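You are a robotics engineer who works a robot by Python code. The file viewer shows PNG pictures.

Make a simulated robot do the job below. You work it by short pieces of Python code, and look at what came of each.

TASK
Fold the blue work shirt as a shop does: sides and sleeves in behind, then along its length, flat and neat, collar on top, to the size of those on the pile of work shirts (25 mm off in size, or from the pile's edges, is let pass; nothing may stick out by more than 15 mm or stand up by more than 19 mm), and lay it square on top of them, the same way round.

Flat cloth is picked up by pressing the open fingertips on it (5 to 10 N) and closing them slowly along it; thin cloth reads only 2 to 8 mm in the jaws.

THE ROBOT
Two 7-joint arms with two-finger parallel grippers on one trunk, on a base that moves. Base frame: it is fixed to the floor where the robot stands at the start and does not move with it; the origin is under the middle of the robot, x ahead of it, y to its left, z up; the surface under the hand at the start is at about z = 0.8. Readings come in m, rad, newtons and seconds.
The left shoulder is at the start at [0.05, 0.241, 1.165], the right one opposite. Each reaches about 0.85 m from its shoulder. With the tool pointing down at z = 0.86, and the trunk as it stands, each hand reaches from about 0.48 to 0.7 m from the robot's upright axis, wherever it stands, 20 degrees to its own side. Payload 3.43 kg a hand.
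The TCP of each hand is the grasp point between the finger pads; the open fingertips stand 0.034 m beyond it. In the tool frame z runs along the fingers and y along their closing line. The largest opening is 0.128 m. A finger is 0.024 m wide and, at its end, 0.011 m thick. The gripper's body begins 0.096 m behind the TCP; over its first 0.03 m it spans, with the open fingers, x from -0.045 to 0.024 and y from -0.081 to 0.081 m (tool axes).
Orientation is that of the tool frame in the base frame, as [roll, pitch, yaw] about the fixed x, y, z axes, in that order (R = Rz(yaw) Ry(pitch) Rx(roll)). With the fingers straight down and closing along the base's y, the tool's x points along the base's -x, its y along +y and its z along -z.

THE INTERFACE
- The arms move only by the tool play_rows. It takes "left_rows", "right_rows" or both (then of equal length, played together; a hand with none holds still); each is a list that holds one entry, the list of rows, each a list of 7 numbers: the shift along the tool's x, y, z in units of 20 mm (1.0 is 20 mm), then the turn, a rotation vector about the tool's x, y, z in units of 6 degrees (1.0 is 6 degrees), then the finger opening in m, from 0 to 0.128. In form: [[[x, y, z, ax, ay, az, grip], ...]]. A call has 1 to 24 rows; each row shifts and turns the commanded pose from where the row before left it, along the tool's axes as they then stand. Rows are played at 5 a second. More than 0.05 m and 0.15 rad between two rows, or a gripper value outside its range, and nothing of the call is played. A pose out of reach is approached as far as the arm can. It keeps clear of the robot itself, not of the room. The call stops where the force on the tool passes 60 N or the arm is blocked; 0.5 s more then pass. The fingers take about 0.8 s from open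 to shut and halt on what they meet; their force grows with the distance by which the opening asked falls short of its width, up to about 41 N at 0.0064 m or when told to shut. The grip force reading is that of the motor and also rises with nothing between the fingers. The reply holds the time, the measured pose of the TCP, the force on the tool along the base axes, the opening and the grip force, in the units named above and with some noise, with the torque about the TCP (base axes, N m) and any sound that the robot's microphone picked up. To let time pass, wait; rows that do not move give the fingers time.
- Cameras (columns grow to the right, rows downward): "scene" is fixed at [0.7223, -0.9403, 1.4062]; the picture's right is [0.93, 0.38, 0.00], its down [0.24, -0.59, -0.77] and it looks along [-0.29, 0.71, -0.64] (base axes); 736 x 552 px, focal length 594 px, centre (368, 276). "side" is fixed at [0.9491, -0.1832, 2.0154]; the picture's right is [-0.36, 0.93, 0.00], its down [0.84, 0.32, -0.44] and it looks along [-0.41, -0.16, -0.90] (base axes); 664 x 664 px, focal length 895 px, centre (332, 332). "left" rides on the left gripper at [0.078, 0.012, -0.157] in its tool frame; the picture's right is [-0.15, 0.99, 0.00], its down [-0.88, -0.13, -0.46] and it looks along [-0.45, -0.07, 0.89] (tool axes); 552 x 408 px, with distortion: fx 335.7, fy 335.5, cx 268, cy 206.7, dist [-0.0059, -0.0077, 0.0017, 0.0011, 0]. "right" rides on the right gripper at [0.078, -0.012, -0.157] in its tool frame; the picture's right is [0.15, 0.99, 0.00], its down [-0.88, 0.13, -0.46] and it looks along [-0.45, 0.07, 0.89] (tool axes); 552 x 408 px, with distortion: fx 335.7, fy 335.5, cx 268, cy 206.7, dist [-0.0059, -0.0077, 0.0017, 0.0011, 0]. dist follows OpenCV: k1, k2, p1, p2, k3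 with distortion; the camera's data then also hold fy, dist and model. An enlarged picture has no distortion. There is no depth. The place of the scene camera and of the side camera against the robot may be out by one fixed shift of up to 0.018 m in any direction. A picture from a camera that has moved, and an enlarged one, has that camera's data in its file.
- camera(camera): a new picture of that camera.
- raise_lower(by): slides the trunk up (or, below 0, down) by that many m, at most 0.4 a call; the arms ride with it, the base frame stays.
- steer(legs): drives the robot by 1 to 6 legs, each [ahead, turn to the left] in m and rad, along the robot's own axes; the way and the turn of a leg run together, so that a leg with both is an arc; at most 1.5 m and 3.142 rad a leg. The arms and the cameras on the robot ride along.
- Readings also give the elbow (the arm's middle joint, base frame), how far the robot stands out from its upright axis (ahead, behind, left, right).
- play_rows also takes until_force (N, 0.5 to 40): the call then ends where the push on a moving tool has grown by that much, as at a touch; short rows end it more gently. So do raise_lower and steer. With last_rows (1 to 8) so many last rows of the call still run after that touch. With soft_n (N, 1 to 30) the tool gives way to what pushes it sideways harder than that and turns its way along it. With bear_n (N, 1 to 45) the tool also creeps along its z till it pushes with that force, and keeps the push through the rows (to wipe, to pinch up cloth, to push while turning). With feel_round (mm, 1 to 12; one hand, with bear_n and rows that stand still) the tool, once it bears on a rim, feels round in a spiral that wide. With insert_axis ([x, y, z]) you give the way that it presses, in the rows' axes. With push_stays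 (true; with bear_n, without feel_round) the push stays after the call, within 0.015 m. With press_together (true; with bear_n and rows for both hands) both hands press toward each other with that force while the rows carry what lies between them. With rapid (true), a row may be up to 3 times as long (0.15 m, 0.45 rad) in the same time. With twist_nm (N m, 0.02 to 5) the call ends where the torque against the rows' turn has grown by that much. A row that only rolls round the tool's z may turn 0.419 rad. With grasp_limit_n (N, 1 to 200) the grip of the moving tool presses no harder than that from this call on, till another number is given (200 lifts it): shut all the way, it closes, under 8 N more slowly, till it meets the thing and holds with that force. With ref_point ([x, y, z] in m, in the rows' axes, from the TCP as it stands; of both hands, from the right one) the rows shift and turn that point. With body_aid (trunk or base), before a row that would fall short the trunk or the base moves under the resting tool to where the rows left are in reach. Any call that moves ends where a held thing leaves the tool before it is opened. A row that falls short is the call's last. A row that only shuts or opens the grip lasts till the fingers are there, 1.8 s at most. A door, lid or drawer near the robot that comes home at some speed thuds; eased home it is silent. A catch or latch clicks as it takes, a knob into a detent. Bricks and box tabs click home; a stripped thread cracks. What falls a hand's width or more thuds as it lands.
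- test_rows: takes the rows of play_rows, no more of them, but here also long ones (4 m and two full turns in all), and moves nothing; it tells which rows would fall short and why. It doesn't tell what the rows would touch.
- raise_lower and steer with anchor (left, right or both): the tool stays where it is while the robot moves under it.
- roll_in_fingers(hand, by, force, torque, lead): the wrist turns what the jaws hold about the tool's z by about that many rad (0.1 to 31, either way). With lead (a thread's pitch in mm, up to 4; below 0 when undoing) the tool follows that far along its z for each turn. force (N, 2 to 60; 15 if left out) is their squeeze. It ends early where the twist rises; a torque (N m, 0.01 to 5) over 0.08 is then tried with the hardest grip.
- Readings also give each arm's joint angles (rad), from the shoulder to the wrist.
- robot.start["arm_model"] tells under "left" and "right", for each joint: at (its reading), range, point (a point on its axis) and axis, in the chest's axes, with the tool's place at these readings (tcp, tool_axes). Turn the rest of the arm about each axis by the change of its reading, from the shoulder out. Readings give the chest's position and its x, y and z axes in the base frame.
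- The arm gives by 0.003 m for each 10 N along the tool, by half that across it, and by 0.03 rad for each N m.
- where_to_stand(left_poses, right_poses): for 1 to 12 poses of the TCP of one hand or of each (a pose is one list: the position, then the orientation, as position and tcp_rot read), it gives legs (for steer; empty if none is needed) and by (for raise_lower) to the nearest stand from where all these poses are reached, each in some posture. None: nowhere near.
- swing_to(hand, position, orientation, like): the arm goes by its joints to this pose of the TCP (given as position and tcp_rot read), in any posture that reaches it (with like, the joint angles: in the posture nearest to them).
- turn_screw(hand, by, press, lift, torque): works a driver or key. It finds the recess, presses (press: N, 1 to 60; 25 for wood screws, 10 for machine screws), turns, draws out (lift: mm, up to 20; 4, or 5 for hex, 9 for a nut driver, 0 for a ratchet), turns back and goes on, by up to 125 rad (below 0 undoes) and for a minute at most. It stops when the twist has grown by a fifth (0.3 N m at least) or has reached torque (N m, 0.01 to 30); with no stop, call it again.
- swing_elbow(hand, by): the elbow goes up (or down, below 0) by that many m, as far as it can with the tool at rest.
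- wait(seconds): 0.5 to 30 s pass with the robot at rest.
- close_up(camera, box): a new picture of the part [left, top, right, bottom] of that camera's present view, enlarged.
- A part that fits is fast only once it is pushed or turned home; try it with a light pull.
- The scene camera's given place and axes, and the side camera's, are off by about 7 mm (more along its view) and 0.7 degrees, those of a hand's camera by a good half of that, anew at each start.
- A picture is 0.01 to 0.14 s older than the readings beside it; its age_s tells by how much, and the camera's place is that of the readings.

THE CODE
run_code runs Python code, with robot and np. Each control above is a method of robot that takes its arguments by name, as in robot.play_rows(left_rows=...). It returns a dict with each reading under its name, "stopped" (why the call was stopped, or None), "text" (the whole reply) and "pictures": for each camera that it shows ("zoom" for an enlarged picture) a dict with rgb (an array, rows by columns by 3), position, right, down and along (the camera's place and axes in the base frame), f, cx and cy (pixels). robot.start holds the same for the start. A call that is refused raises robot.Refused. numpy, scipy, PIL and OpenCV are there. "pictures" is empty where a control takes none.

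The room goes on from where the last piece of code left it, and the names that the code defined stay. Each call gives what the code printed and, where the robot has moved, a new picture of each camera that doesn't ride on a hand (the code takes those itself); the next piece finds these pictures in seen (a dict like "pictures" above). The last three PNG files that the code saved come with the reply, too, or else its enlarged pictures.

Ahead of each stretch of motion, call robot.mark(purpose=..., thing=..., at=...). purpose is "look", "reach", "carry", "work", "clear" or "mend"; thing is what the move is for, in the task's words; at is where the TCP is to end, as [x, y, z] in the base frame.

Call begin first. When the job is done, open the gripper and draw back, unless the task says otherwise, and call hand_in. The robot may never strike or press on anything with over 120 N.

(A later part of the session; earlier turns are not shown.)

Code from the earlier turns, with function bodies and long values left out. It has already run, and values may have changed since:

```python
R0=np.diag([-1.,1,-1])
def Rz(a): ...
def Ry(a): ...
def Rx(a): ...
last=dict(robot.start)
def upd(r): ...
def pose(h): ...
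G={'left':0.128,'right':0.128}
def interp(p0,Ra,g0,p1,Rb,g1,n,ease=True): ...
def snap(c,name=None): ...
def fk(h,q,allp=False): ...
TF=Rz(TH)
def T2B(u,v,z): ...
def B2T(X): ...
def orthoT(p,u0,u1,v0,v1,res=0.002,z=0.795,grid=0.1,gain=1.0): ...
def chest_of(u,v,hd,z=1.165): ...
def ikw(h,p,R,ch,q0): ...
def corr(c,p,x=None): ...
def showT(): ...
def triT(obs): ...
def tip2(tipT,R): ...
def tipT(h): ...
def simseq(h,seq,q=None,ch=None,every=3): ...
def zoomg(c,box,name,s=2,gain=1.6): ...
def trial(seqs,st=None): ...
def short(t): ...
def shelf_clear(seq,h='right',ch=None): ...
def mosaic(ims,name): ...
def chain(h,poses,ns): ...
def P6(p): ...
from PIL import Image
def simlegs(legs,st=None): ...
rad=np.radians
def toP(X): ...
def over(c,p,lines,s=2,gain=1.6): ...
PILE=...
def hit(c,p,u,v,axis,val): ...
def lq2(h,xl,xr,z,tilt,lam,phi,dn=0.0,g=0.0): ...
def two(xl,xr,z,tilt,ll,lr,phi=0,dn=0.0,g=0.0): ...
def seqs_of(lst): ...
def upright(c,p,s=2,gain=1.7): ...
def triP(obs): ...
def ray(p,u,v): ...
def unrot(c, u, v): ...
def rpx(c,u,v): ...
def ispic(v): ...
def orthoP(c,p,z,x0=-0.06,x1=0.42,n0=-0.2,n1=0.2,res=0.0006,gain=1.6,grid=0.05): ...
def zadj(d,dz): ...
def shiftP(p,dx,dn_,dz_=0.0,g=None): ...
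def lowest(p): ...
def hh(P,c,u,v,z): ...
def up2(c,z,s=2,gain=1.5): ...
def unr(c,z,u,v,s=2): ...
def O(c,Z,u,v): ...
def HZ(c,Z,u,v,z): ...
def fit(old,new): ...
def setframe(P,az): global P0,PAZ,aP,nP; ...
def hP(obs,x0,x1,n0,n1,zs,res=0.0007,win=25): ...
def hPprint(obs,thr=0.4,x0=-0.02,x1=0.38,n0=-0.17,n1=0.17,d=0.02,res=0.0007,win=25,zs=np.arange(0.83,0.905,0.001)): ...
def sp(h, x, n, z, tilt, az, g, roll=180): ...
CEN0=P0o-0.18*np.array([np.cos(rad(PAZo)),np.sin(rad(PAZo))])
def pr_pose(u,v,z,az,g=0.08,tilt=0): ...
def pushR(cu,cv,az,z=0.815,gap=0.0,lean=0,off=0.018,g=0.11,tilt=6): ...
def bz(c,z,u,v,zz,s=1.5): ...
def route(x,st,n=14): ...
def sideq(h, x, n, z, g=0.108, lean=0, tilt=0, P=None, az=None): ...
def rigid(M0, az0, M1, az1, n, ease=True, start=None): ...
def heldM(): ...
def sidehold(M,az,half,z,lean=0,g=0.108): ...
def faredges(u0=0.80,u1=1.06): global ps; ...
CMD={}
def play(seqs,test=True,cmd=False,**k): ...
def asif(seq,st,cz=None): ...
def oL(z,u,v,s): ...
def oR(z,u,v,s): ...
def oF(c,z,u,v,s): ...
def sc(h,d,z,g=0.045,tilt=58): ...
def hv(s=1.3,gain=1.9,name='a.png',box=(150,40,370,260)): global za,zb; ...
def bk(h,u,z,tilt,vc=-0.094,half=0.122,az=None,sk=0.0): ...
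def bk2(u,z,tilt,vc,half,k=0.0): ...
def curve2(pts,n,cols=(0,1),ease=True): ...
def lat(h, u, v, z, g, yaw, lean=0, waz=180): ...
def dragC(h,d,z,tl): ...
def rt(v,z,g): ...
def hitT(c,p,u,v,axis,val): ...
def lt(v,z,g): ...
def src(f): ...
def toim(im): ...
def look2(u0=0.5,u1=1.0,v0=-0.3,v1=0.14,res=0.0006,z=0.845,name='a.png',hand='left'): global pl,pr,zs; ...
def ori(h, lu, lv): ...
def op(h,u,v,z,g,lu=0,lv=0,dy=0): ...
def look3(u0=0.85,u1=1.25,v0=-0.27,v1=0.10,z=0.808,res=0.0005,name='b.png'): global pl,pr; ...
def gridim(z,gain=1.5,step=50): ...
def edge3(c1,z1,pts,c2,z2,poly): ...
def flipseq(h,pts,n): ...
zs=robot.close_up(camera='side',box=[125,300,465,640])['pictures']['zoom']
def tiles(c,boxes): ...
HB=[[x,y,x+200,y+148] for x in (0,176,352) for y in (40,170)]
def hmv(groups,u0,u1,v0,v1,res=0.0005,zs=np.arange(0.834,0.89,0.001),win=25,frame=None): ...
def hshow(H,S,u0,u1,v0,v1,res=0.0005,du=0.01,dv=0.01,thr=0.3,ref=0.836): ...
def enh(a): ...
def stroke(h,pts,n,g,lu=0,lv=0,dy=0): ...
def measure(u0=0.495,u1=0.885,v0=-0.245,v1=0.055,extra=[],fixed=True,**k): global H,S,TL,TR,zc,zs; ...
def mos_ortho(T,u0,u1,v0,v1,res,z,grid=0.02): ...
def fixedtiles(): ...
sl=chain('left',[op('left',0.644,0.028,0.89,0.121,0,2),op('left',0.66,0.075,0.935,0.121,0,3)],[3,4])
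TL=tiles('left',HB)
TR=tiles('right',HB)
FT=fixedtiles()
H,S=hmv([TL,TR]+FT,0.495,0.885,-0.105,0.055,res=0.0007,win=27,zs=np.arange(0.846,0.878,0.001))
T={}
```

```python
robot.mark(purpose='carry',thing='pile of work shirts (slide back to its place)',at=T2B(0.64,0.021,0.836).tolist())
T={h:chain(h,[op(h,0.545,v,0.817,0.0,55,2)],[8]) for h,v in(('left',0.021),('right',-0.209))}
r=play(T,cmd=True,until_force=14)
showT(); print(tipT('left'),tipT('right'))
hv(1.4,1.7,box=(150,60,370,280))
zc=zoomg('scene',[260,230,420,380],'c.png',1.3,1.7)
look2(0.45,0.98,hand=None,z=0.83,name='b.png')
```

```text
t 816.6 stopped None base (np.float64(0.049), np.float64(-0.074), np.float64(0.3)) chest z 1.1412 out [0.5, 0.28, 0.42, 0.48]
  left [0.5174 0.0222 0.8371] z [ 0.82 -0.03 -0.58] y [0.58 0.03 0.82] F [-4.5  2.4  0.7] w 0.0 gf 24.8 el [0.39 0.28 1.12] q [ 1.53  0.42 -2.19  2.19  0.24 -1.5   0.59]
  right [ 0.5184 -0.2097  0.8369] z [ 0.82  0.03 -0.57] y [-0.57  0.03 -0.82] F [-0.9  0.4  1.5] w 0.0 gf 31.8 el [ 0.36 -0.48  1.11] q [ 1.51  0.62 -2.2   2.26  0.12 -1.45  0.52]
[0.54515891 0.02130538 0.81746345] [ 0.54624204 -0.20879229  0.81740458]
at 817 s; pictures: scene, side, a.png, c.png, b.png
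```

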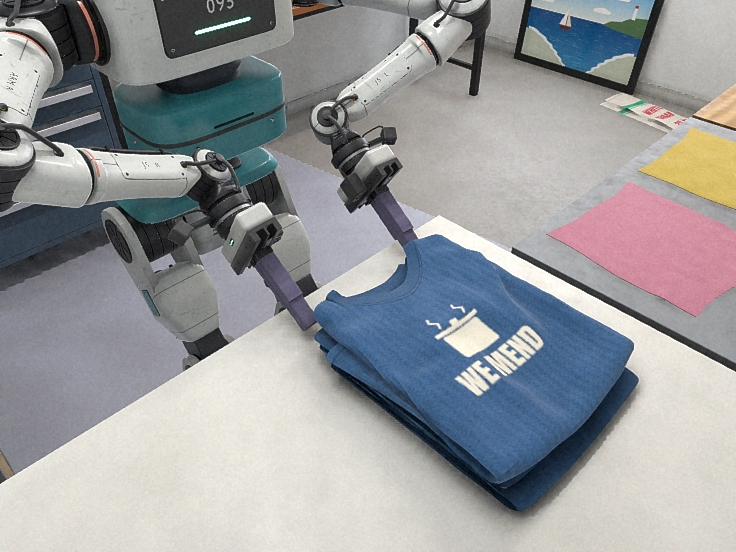

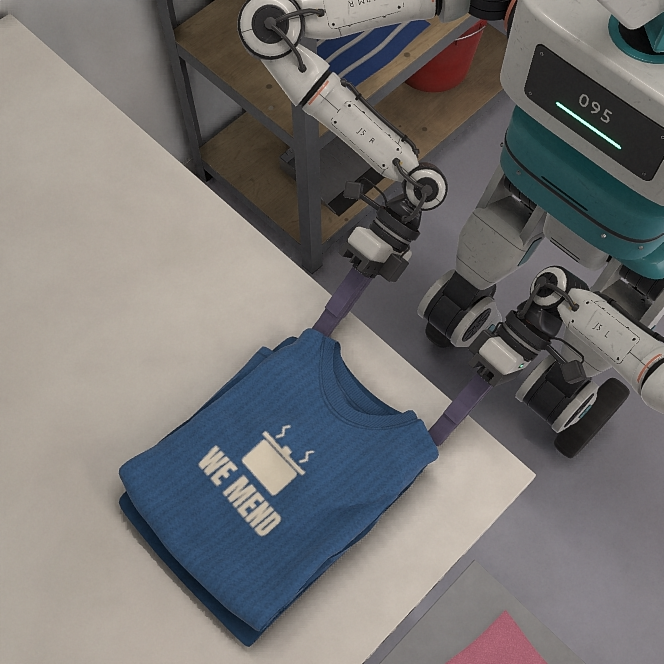

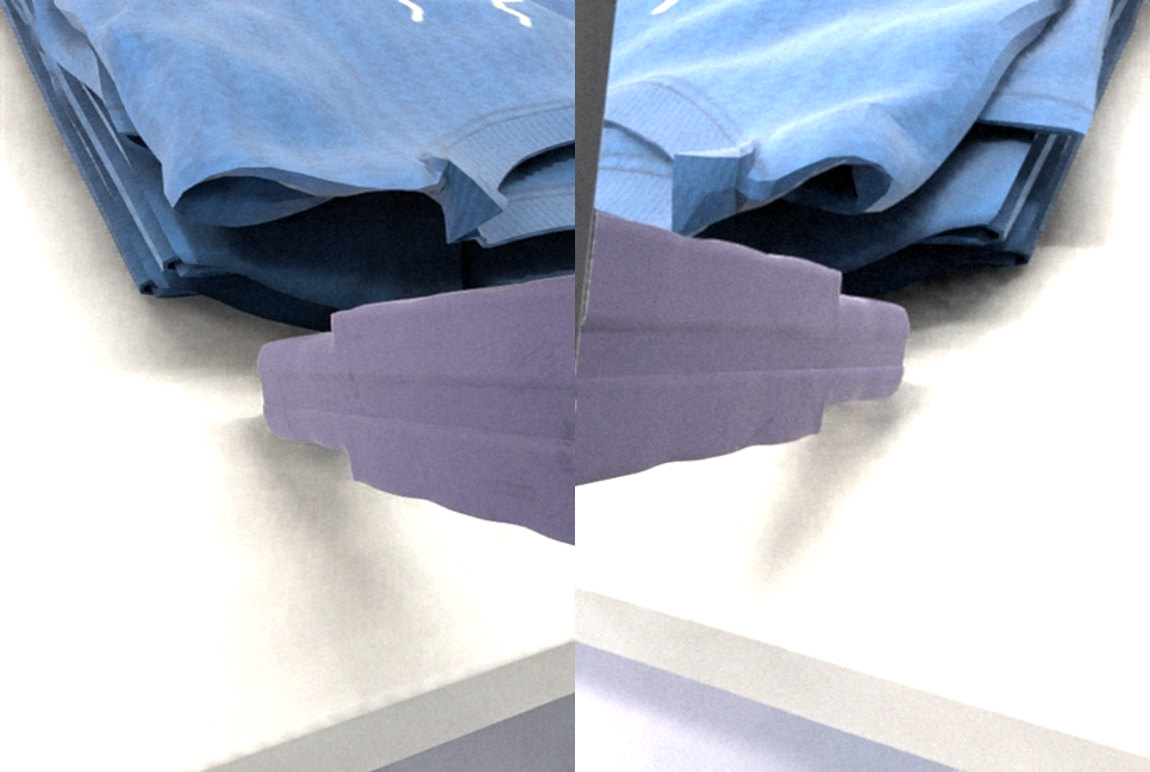

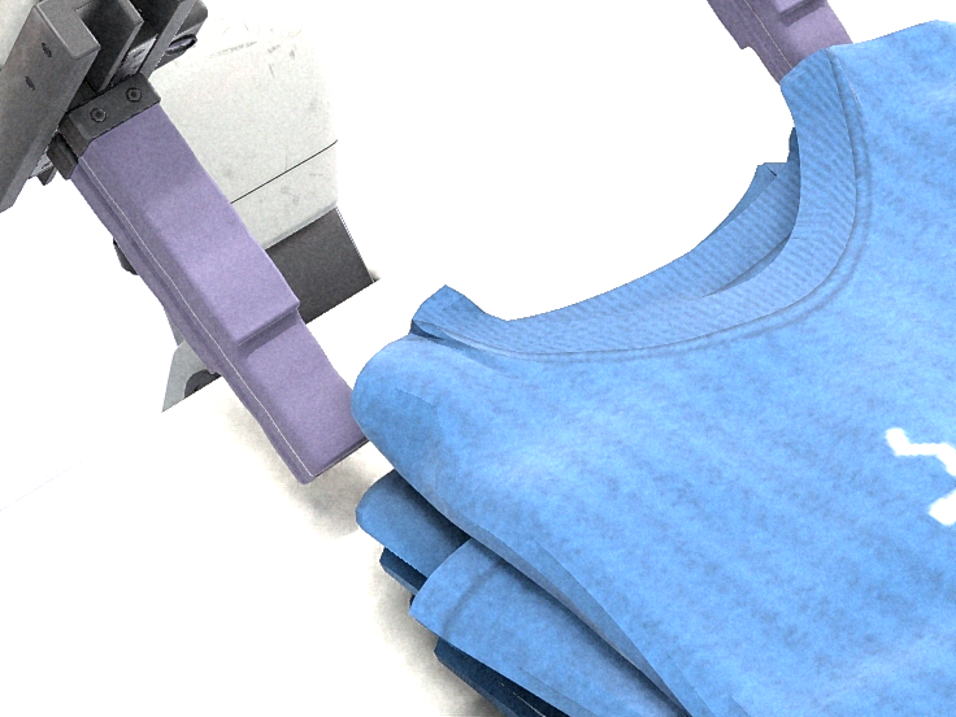

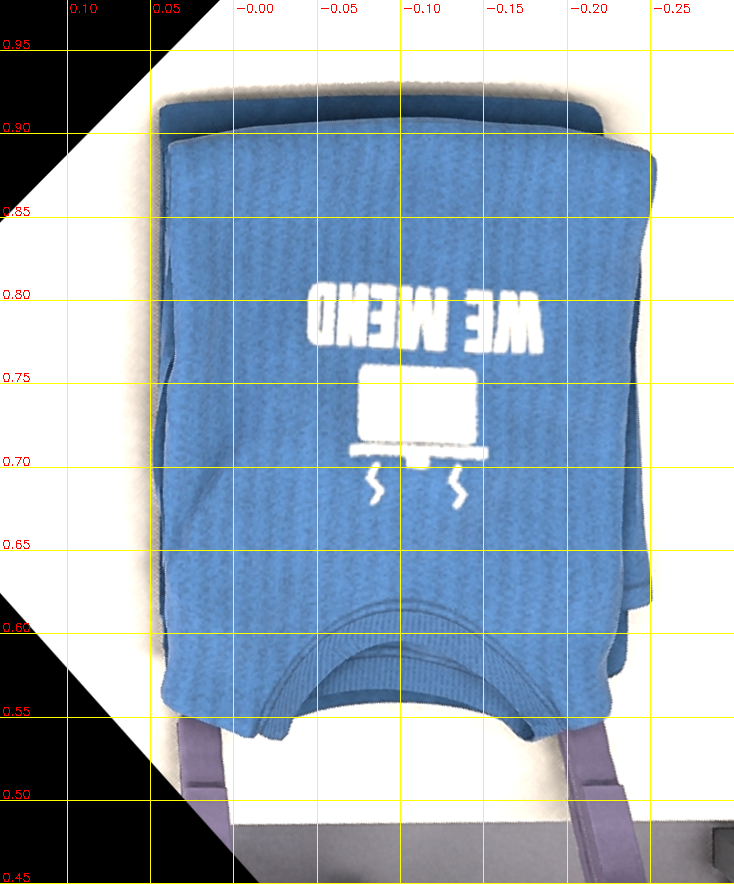

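```python
upd(robot.steer(legs=[[0.08,0.0]]))
for h in('left','right'): CMD[h]=(*pose(h),G[h])
showT(); print(B2T(last['chest position']).round(4),tipT('left'),tipT('right'))
hv(1.4,1.7,box=(150,60,370,280))
zc=zoomg('scene',[320,230,736,552],'c.png',1.4,1.5)
def lookS(u0,u1,v0,v1,z,name='b.png',res=0.0006,box=[0,300,460,664]):
    global zs
    zs=robot.close_up(camera='side',box=box)['pictures']['zoom']
    Image.fromarray(toim(orthoT(corr('side',zs),u0,u1,v0,v1,res,z,0.05,1.8))).save(name)
lookS(0.55,1.06,-0.3,0.12,0.83)
```

```text
t 819.8 stopped None base (np.float64(0.134), np.float64(-0.07), np.float64(0.1)) chest z 1.1412 out [0.5, 0.28, 0.42, 0.48]
  left [0.5985 0.0227 0.8371] z [ 0.82 -0.03 -0.58] y [0.58 0.03 0.82] F [-2.9  2.1 -0.7] w 0.0 gf 24.9 el [0.47 0.28 1.12] q [ 1.53  0.42 -2.19  2.19  0.23 -1.51  0.59]
  right [ 0.5997 -0.2093  0.8369] z [ 0.82  0.03 -0.57] y [-0.57  0.03 -0.82] F [-0.1  0.4  2.8] w 0.0 gf 31.5 el [ 0.45 -0.48  1.11] q [ 1.51  0.62 -2.2   2.26  0.12 -1.45  0.52]
[ 0.1328 -0.0713  1.1412] [0.62625428 0.02183569 0.81746345] [ 0.62751011 -0.20840402  0.81740458]
at 820 s; pictures: scene, side, a.png, c.png, b.png
```

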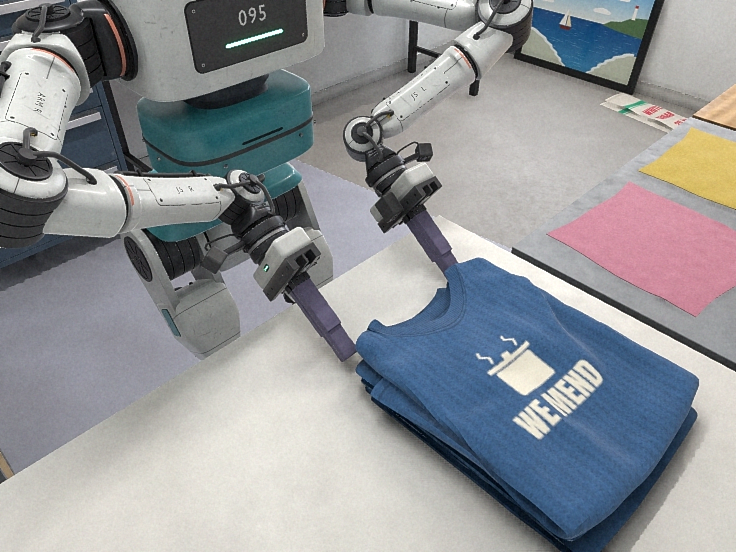

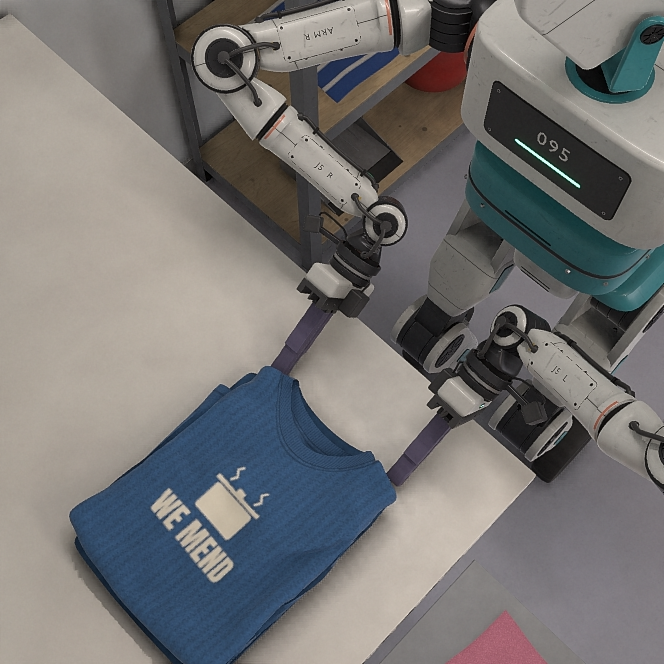

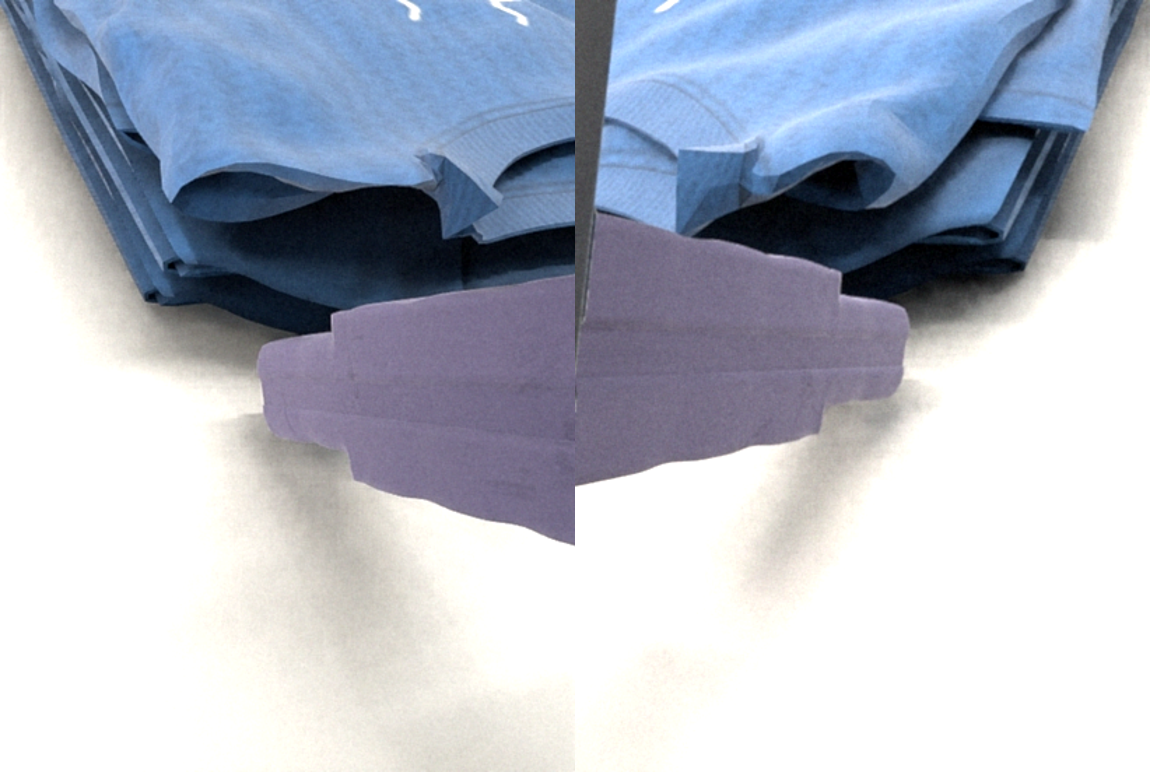

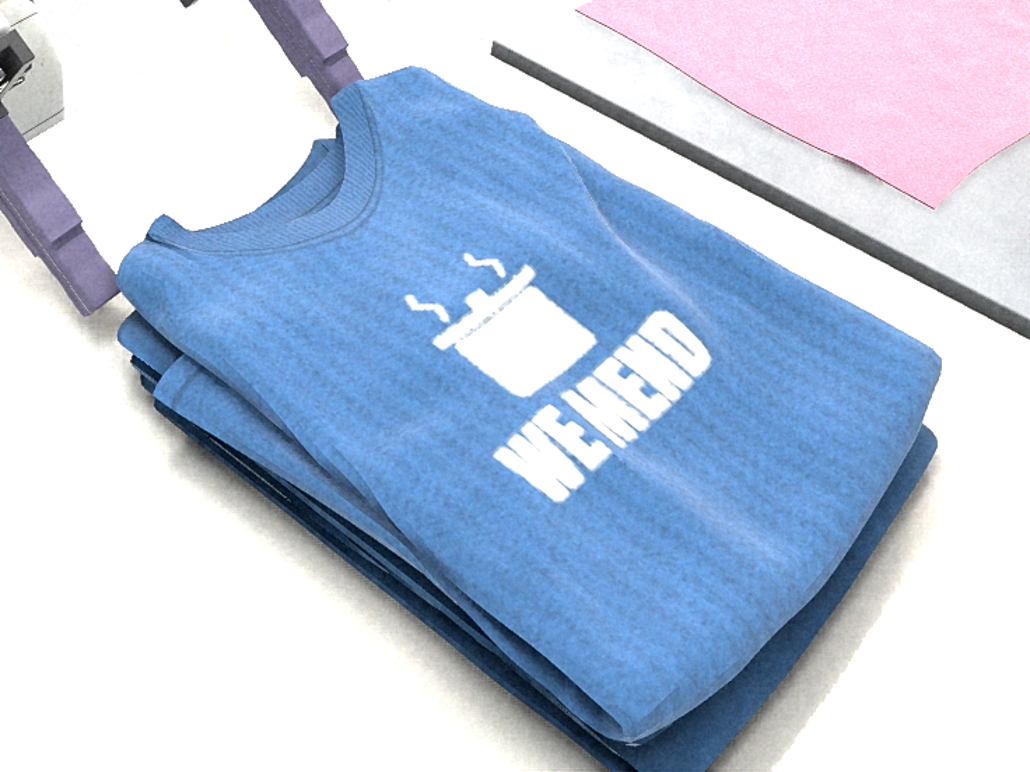

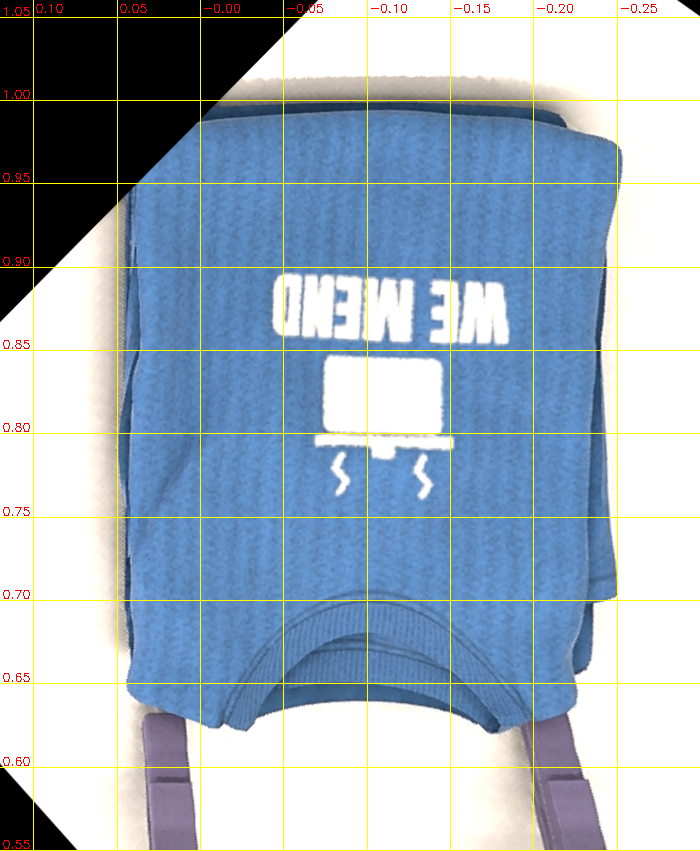

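```python
T={h:chain(h,[op(h,0.672,v,0.818,0.0,55,2)],[8]) for h,v in(('left',0.0218),('right',-0.2084))}
r=play(T,cmd=True,until_force=14)
showT(); print(tipT('left'),tipT('right'))
hv(1.4,1.7,box=(150,60,370,280))
zc=zoomg('scene',[320,230,736,552],'c.png',1.4,1.5)
lookS(0.6,1.1,-0.3,0.12,0.83)
```

```text
t 822.4 stopped None base (np.float64(0.134), np.float64(-0.07), np.float64(0.1)) chest z 1.1412 out [0.55, 0.28, 0.42, 0.48]
  left [0.6435 0.023  0.8378] z [ 0.82 -0.01 -0.57] y [0.57 0.03 0.82] F [-4.8  0.9 -1.2] w 0.0 gf 23.9 el [0.47 0.29 1.12] q [ 1.55  0.43 -2.15  2.06  0.27 -1.38  0.52]
  right [ 0.6433 -0.2097  0.8379] z [ 0.82  0.03 -0.57] y [-0.57  0.03 -0.82] F [-0.8  0.2  1. ] w 0.0 gf 31.4 el [ 0.45 -0.48  1.12] q [ 1.53  0.62 -2.16  2.14  0.18 -1.32  0.47]
[0.6713171  0.02251333 0.81829776] [ 0.6711398  -0.20879175  0.81840458]
at 822 s; pictures: scene, side, a.png, c.png, b.png
```

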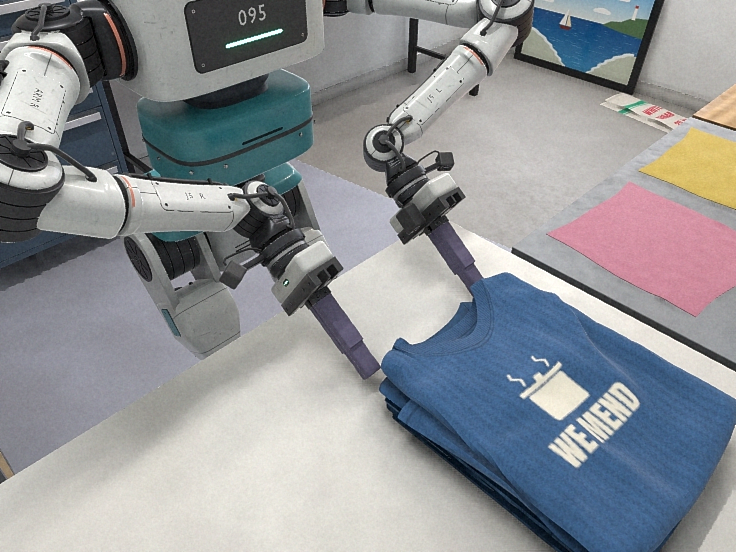

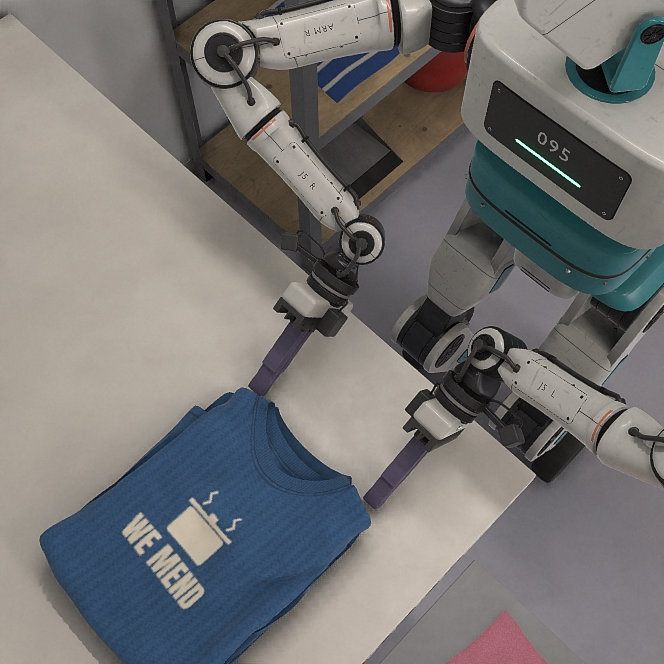

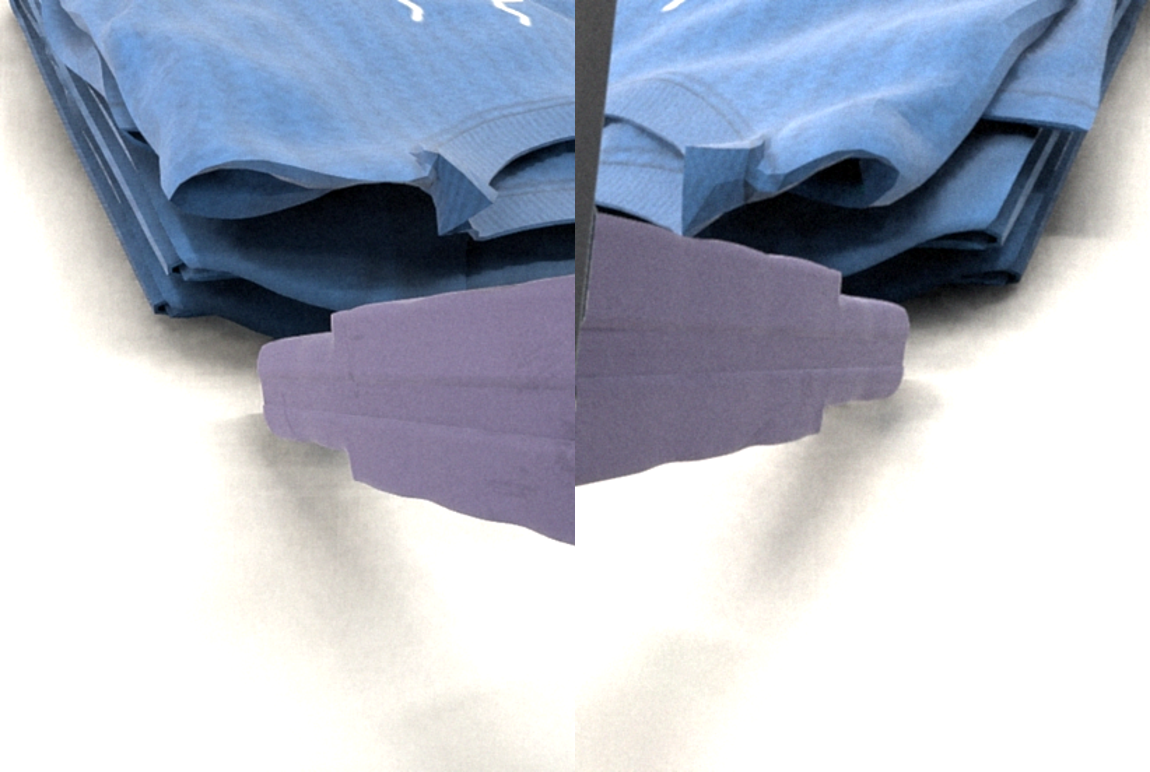

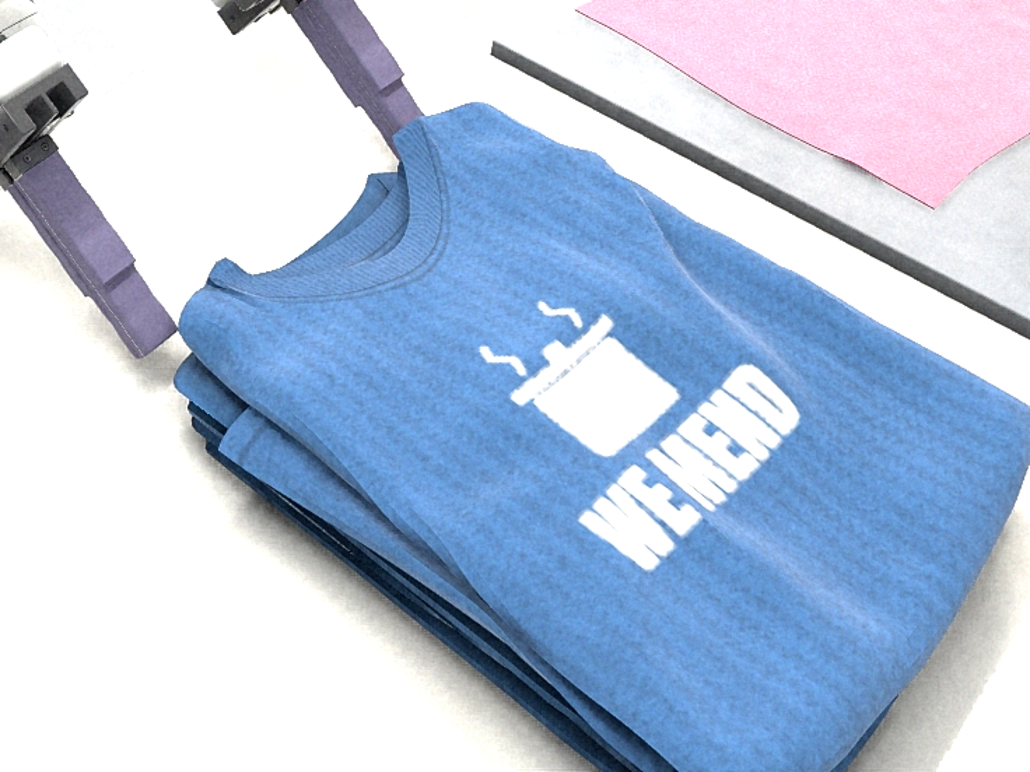

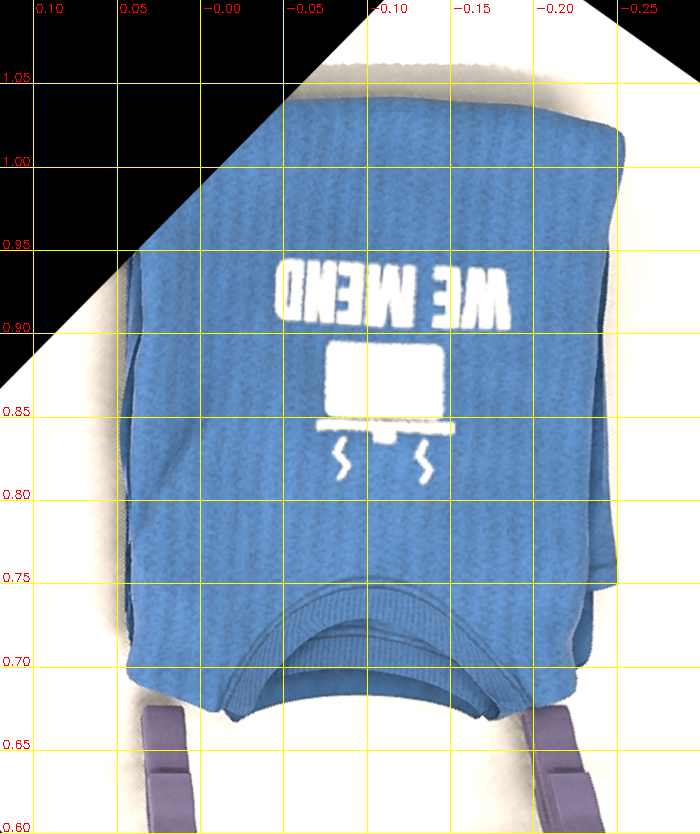

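```python
def pusher(c,az,gap=0.0,z=0.807,lean=20,g=0.125,dx=0.0):
    # left hand's two fingertips against the left side of a pile with centre c and axis az
    a=np.array([np.cos(rad(az)),np.sin(rad(az))]); nn=np.array([-a[1],a[0]]); q=np.array(c)+(0.1385+0.0113+gap)*nn+dx*a
    return sideq('left',0,0,z,g,lean,0,q,az)
st=(0.228,-0.071,-90)
ch=chest_of(*st,last['chest position'][2])
print([ (np.round(j['range'],2)) for j in robot.start['arm_model']['left']['joints']] if 'joints' in robot.start['arm_model']['left'] else robot.start['arm_model']['left'].keys())
p,R,g=pusher((0.945,-0.095),0,0.015)
for q0 in ([1.6,1.5,-1.6,1.0,1.6,-1.3,0.0],[1.6,2.0,-1.6,1.0,1.6,-1.3,1.0],[1.6,1.0,-1.6,1.0,1.6,-1.3,-1.0]):
    q,e,el=ikw('left',p,R,ch,np.array(q0)); print(q.round(2),round(e,4),el.round(2))
print(short(trial({'left':[op('left',0.7,0.05,0.95,0.1,10,0),op('left',0.7,0.3,0.95,0.1,10,0,45)]+asif([pusher((0.945,-0.095),0,0.015,0.92),pusher((0.945,-0.095),0,0.015)],st)})))
```

```text
dict_keys(['at', 'range', 'point', 'axis', 'slides', 'tcp', 'tool_axes'])
[ 1.45  2.52 -2.04  0.96  2.35 -1.25 -1.78] 0.0002 [0.66 0.12 1.16]
[ 1.53  2.55 -1.94  0.96  2.19 -1.32 -1.73] 0.0001 [0.66 0.13 1.14]
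[ 1.31  2.45 -2.21  0.96  2.65 -1.17 -1.9 ] 0.0 [0.68 0.1  1.19]
left hand would fall short: row 3, 4 (row 3: joint 2, 6 at its end (1 is at the shoulder); short by 0.222 m and 0.227 rad; another posture of the arm reaches the last pose)
at 822 s; pictures: scene, side
```

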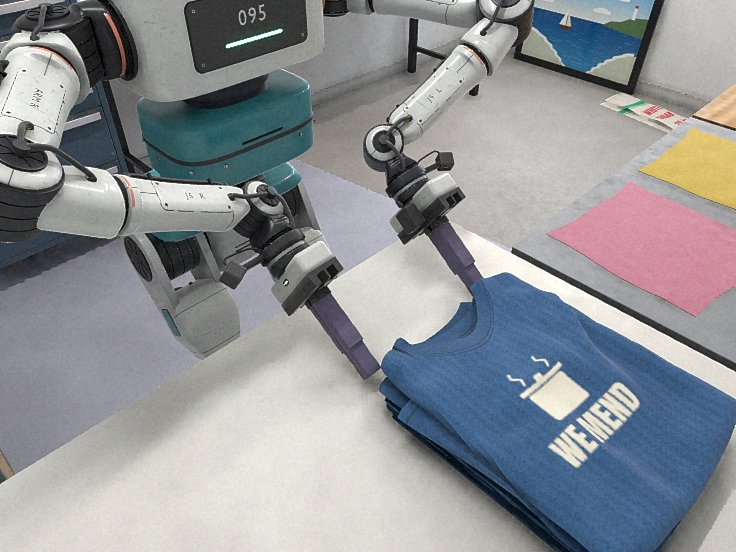

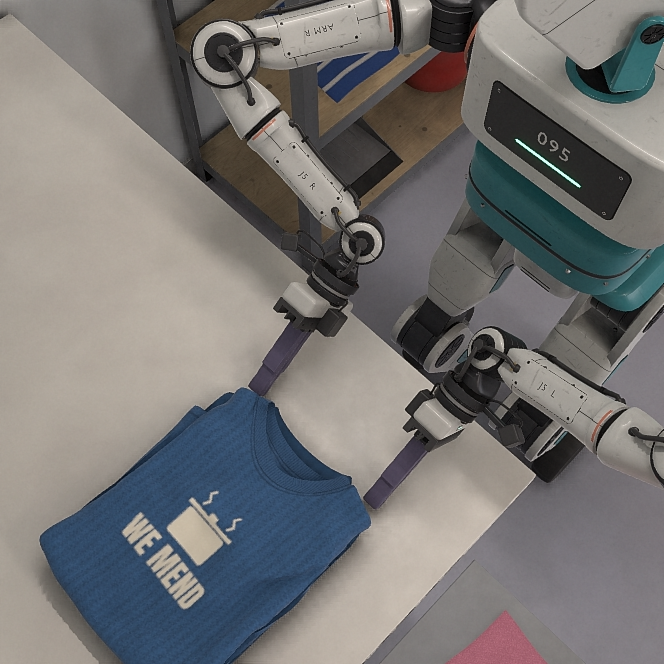

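```python
for q in ([0,0.25,0,0.6,0,0,0],[0,0.25,-1.0,0.6,0,0,0],[-0.3,0.25,-0.3,1.0,0,0,0],[-0.5,0.3,-0.3,1.2,0,-0.3,0],[0.3,0.25,-0.5,1.4,0,-0.5,0.5]):
    P_,Q,pts,axs=fk('right',np.array(q,float),True); print(q,'tcp',P_.round(2),'z',Q[:,2].round(2),'x',Q[:,0].round(2),'el',pts[3].round(2),'wr',pts[5].round(2))
print(robot.start['text'][:1500])
```

```text
[0, 0.25, 0, 0.6, 0, 0, 0] tcp [ 0.36 -0.43 -0.74] z [ 0.56 -0.2  -0.8 ] x [-0.83 -0.14 -0.55] el [ 0.07 -0.32 -0.3 ] wr [ 0.22 -0.38 -0.55]
[0, 0.25, -1.0, 0.6, 0, 0, 0] tcp [ 0.22 -0.18 -0.8 ] z [ 0.31  0.26 -0.92] x [-0.45 -0.81 -0.38] el [ 0.06 -0.3  -0.3 ] wr [ 0.14 -0.24 -0.59]
[-0.3, 0.25, -0.3, 1.0, 0, 0, 0] tcp [ 0.28 -0.26 -0.73] z [ 0.6   0.11 -0.8 ] x [-0.72 -0.36 -0.59] el [-0.02 -0.31 -0.29] wr [ 0.14 -0.29 -0.54]
[-0.5, 0.3, -0.3, 1.2, 0, -0.3, 0] tcp [ 0.16 -0.28 -0.74] z [ 0.34  0.04 -0.94] x [-0.85 -0.41 -0.32] el [-0.08 -0.33 -0.27] wr [ 0.08 -0.29 -0.52]
[0.3, 0.25, -0.5, 1.4, 0, -0.5, 0.5] tcp [ 0.64 -0.14 -0.42] z [ 0.86  0.21 -0.46] x [-0.47 -0.02 -0.88] el [ 0.16 -0.31 -0.28] wr [ 0.43 -0.19 -0.31]
time_s: 0.0
left_position: [0.4384, -0.0446, 1.0854]
left_tcp_rot: [-3.141, 0.0, -3.14]
left_force: [0.0, 0.0, 0.0]
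left_wrist_torque: [0.0, 0.0, 0.0]
left_grip_width: 0.128
left_grasp_force: 0.0
left_joint angles: [1.881, 0.044, -1.47, 1.318, -1.295, 1.754, -1.826]
left_elbow: [0.345, 0.235, 1.262]
right_position: [0.3495, -0.4585, 1.0385]
right_tcp_rot: [3.142, 0.0, -3.142]
right_force: [0.0, 0.0, 0.0]
right_wrist_torque: [0.0, 0.0, 0.0]
right_grip_width: 0.128
right_grasp_force: 0.0
right_joint angles: [2.335, 1.525, -1.998, 1.906, 1.717, -1.878, 0.394]
right_elbow: [0.079, -0.55, 1.181]
trunk travel left (down, up): [-0.336, 0.065]
robot x, y, heading: [0.0016, -0.0019, -0.003]
stands out: [0.48, 0.28, 0.3, 0.61]
chest position: [-0.0, 0.0, 1.1649]
chest axes: [[1.0, 0.0, 0.0], [0.0, 1.0, 0.0], [0.0, 0.0, 1.0]]
at 822 s; pictures: none, as the robot has not moved
```

```python
def pusherR(c,az,gap=0.0,z=0.807,lean=20,g=0.125,dx=0.0,yaw=-90,fw=0):
    a=np.array([np.cos(rad(az)),np.sin(rad(az))]); nn=np.array([-a[1],a[0]]); q=np.array(c)+(0.1385+0.0113+gap)*nn+dx*a
    R=TF@Rz(az)@Ry(-fw)@Rx(-lean)@Rz(yaw)@R0
    return tip2([q[0],q[1],z],R),R,g
def path(c0,az0,c1,az1,n):
    # pile centre moves along its own normal; the turn is spread over the last (or first) part so that it ends at c1
    best=None
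    L=np.hypot(*(np.array(c1)-c0))
    for s0 in np.arange(-0.9,0.9,0.005):
        s=(np.arange(200)+0.5)/200
        f=np.clip((s-s0)/(1-s0),0,1) if s0>=0 else np.clip(s/(1+s0),0,1)
        az=az0+(az1-az0)*f; d=np.stack([np.sin(np.radians(az)),-np.cos(np.radians(az))],1); tot=d.mean(0)
        k=(c1[1]-c0[1])/tot[1]; e=abs(c0[0]+k*tot[0]-c1[0])
        if best is None or e<best[0]: best=(e,s0,np.array(c0)+np.cumsum(d,0)*k/200,az)
    idx=(np.arange(1,n+1)*200//n)-1
    return best[0],best[1],best[2][idx],best[3][idx]
cz=last['chest position'][2]
for yaw in(-90,90):
  for hd in(90,70):
    q=np.array([1.7,1.2,-1.7,1.2,1.7,-1.3,0.0])
    p,R,g=pusherR((0.945,-0.095),0,0.015,yaw=yaw); 
    best=None
    for q7 in(-2,0,2):
        q[6]=q7; qq,e,el=ikw('right',p,R,chest_of(0.228,-0.07,hd,cz),q)
        if best is None or e<best[1]-1e-3: best=(qq,e,el)
    q,e,el=best; print(yaw,hd,'start',q.round(2),round(e,4),el.round(2))
    e0,s0,C,A=path((0.945,-0.365),0,CEN0,12.7,10)
    for c,a in zip(C,A):
        p,R,g=pusherR(c,a,yaw=yaw); q,e,el=ikw('right',p,R,chest_of(0.228,-0.34,hd,cz),q)
    print('   end',q.round(2),round(e,4),el.round(2),round(e0,4),round(s0,2))
simlegs([[0.095,0],[0,np.pi/2],[-0.27,0],[0,rad(-25)]],(0.133,-0.071,0.1))
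```

```text
-90 90 start [ 1.69  1.82 -1.92  1.27  1.43 -1.64  2.6 ] 0.0001 [ 0.77 -0.08  1.13]
   end [ 1.54  2.5  -2.02  0.74  1.6  -1.14  1.22] 0.0 [ 0.67 -0.53  1.14] 0.0001 -0.0
-90 70 start [ 1.55  1.2  -1.83  1.04  1.54 -1.62  2.63] 0.0001 [ 0.78 -0.08  1.13]
   end [ 1.59  2.23 -1.86  1.12  1.32 -1.3   1.55] 0.0001 [ 0.65 -0.63  1.13] 0.0001 -0.0
90 90 start [ 1.68  1.82 -1.91  1.26  1.44 -1.64 -0.54] 0.0001 [ 0.77 -0.08  1.13]
   end [ 1.54  2.5  -2.02  0.74  1.6  -1.14 -1.92] 0.0 [ 0.67 -0.53  1.14] 0.0001 -0.0
90 70 start [ 1.58  1.2  -1.89  1.04  1.56 -1.61 -0.51] 0.0 [ 0.78 -0.08  1.14]
   end [ 1.63  2.23 -1.85  1.12  1.28 -1.32 -1.6 ] 0.0001 [ 0.65 -0.63  1.12] 0.0001 -0.0
[ 0.228 -0.071  0.1  ] table 0.141 post 0.567 shoulder 0.327
[ 2.28e-01 -7.10e-02  9.01e+01] table 0.020 post 0.571 shoulder 0.351
[ 0.228 -0.341 90.1  ] table 0.028 post 0.304 shoulder 0.462
[ 0.228 -0.341 65.1  ] table 0.019 post 0.304 shoulder 0.387
at 822 s; pictures: none, as the robot has not moved
```

```python
showT()
ps=snap('scene','a.png'); pd=snap('side','b.png')
pl=snap('left'); pr=snap('right')
mosaic([np.clip(pl['rgb']*1.5,0,255).astype(np.uint8),np.clip(pr['rgb']*1.5,0,255).astype(np.uint8)],'c.png')
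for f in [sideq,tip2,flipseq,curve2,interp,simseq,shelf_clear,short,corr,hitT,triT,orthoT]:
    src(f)
```

```text
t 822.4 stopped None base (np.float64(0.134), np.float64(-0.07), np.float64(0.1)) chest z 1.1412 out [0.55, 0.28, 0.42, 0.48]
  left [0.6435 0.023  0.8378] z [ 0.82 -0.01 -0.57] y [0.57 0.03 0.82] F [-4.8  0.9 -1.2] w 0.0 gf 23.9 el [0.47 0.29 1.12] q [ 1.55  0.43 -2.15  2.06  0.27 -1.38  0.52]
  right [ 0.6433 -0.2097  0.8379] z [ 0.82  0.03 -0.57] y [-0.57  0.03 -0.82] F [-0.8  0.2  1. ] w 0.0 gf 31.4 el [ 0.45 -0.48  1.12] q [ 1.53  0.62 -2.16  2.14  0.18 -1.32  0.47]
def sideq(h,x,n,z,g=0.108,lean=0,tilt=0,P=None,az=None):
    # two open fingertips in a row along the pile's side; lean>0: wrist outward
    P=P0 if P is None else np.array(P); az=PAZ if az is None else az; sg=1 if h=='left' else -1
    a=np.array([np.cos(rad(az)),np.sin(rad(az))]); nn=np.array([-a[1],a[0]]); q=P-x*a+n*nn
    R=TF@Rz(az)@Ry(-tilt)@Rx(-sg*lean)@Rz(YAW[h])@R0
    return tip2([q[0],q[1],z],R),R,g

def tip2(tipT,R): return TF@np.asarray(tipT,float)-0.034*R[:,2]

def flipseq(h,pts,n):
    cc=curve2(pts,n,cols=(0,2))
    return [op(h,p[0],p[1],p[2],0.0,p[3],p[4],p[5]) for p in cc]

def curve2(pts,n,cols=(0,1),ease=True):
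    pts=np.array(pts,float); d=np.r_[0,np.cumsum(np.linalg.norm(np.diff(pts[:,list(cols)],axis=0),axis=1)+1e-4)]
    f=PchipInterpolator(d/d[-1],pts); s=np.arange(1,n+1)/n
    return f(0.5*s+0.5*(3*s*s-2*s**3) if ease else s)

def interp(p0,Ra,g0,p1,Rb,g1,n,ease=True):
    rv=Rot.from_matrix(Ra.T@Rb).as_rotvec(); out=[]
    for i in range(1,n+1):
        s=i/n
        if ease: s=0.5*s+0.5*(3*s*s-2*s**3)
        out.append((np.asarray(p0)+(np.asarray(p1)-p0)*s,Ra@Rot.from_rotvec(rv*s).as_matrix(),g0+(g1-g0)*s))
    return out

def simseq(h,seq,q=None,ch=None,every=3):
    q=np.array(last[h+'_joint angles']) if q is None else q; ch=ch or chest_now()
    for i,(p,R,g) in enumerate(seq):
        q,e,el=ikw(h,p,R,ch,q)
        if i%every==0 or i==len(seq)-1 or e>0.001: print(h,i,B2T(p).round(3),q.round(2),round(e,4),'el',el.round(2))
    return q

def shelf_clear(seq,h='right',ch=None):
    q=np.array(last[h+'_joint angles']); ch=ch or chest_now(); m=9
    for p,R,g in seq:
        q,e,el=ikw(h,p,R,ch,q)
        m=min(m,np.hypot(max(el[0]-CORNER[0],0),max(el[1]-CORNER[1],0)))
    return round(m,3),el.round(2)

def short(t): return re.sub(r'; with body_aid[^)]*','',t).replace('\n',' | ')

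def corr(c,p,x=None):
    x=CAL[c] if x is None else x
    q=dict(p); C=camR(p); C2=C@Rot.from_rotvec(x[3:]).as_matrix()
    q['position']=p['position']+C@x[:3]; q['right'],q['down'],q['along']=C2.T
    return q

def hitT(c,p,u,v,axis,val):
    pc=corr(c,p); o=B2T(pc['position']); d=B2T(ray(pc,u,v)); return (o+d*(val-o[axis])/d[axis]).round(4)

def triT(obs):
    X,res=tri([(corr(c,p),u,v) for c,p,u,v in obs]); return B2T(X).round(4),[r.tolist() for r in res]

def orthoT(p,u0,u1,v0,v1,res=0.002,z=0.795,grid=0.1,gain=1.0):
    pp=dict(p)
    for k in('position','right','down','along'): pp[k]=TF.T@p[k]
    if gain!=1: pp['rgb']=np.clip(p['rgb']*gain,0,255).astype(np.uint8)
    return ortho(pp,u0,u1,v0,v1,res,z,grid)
at 822 s; pictures: a.png, b.png, c.png
```

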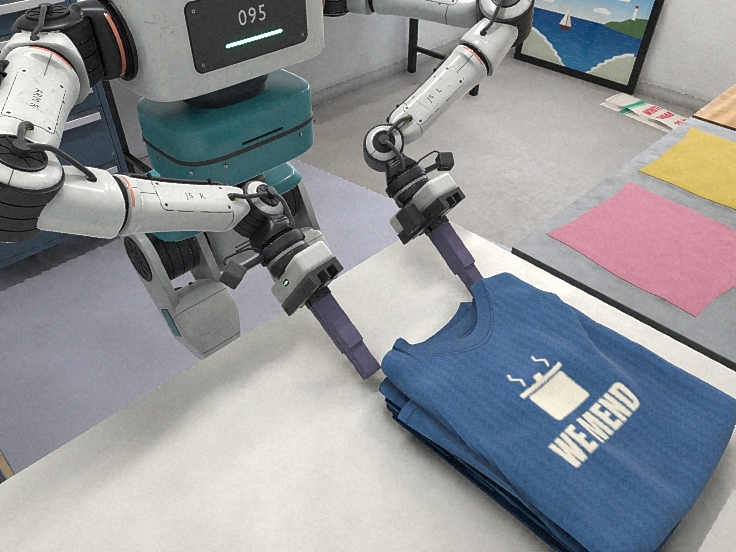

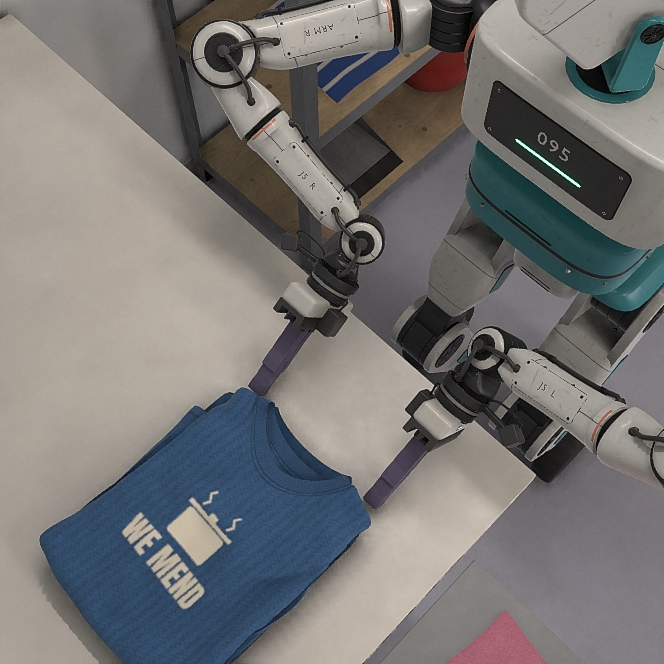

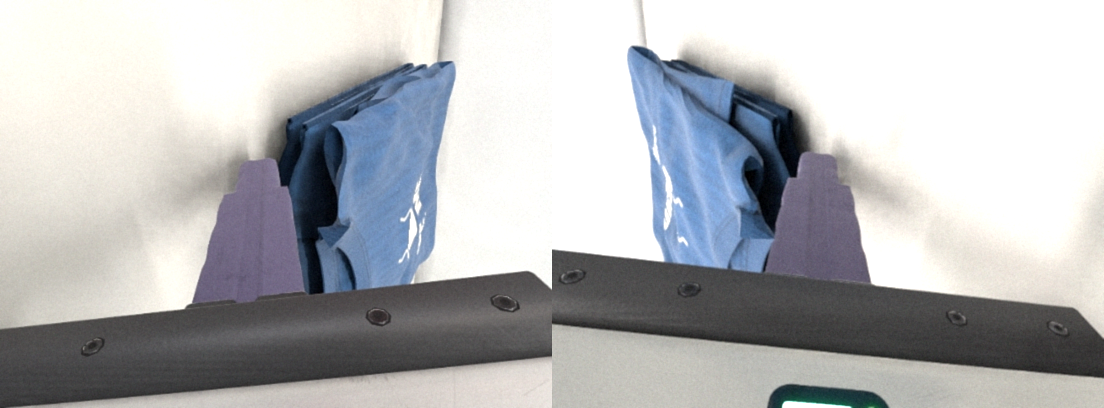

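```python
robot.mark(purpose='carry',thing='pile of work shirts with the folded shirt, back to its place',at=list(np.round(pose('right')[0]+TF@np.array([0.095,0,0]),3)))
upd(robot.steer(legs=[[0.095,0]],until_force=25))
for h in('left','right'): CMD[h]=(*pose(h),G[h])
showT(); print(B2T(last['chest position']), tipT('left'),tipT('right'))
pl=snap('left'); pr=snap('right')
mosaic([np.clip(pl['rgb']*1.3,0,255).astype(np.uint8),np.clip(pr['rgb']*1.3,0,255).astype(np.uint8)],'c.png')
```

```text
t 825.9 stopped None base (np.float64(0.224), np.float64(-0.07), np.float64(0.6)) chest z 1.1412 out [0.55, 0.28, 0.42, 0.48]
  left [0.7373 0.0243 0.8378] z [ 0.82 -0.01 -0.57] y [0.57 0.03 0.82] F [-2.6  0.8 -1.3] w 0.0 gf 25.0 el [0.56 0.29 1.12] q [ 1.55  0.43 -2.15  2.06  0.27 -1.38  0.52]
  right [ 0.7377 -0.2081  0.8376] z [ 0.82  0.03 -0.57] y [-0.57  0.03 -0.82] F [ 0.1 -0.2  1.9] w 0.0 gf 31.7 el [ 0.54 -0.48  1.12] q [ 1.53  0.62 -2.16  2.13  0.18 -1.32  0.47]
[ 0.22635673 -0.07053007  1.1412    ] [0.76511491 0.02382854 0.81829776] [ 0.76557526 -0.20721967  0.81810458]
at 826 s; pictures: scene, side, c.png
```

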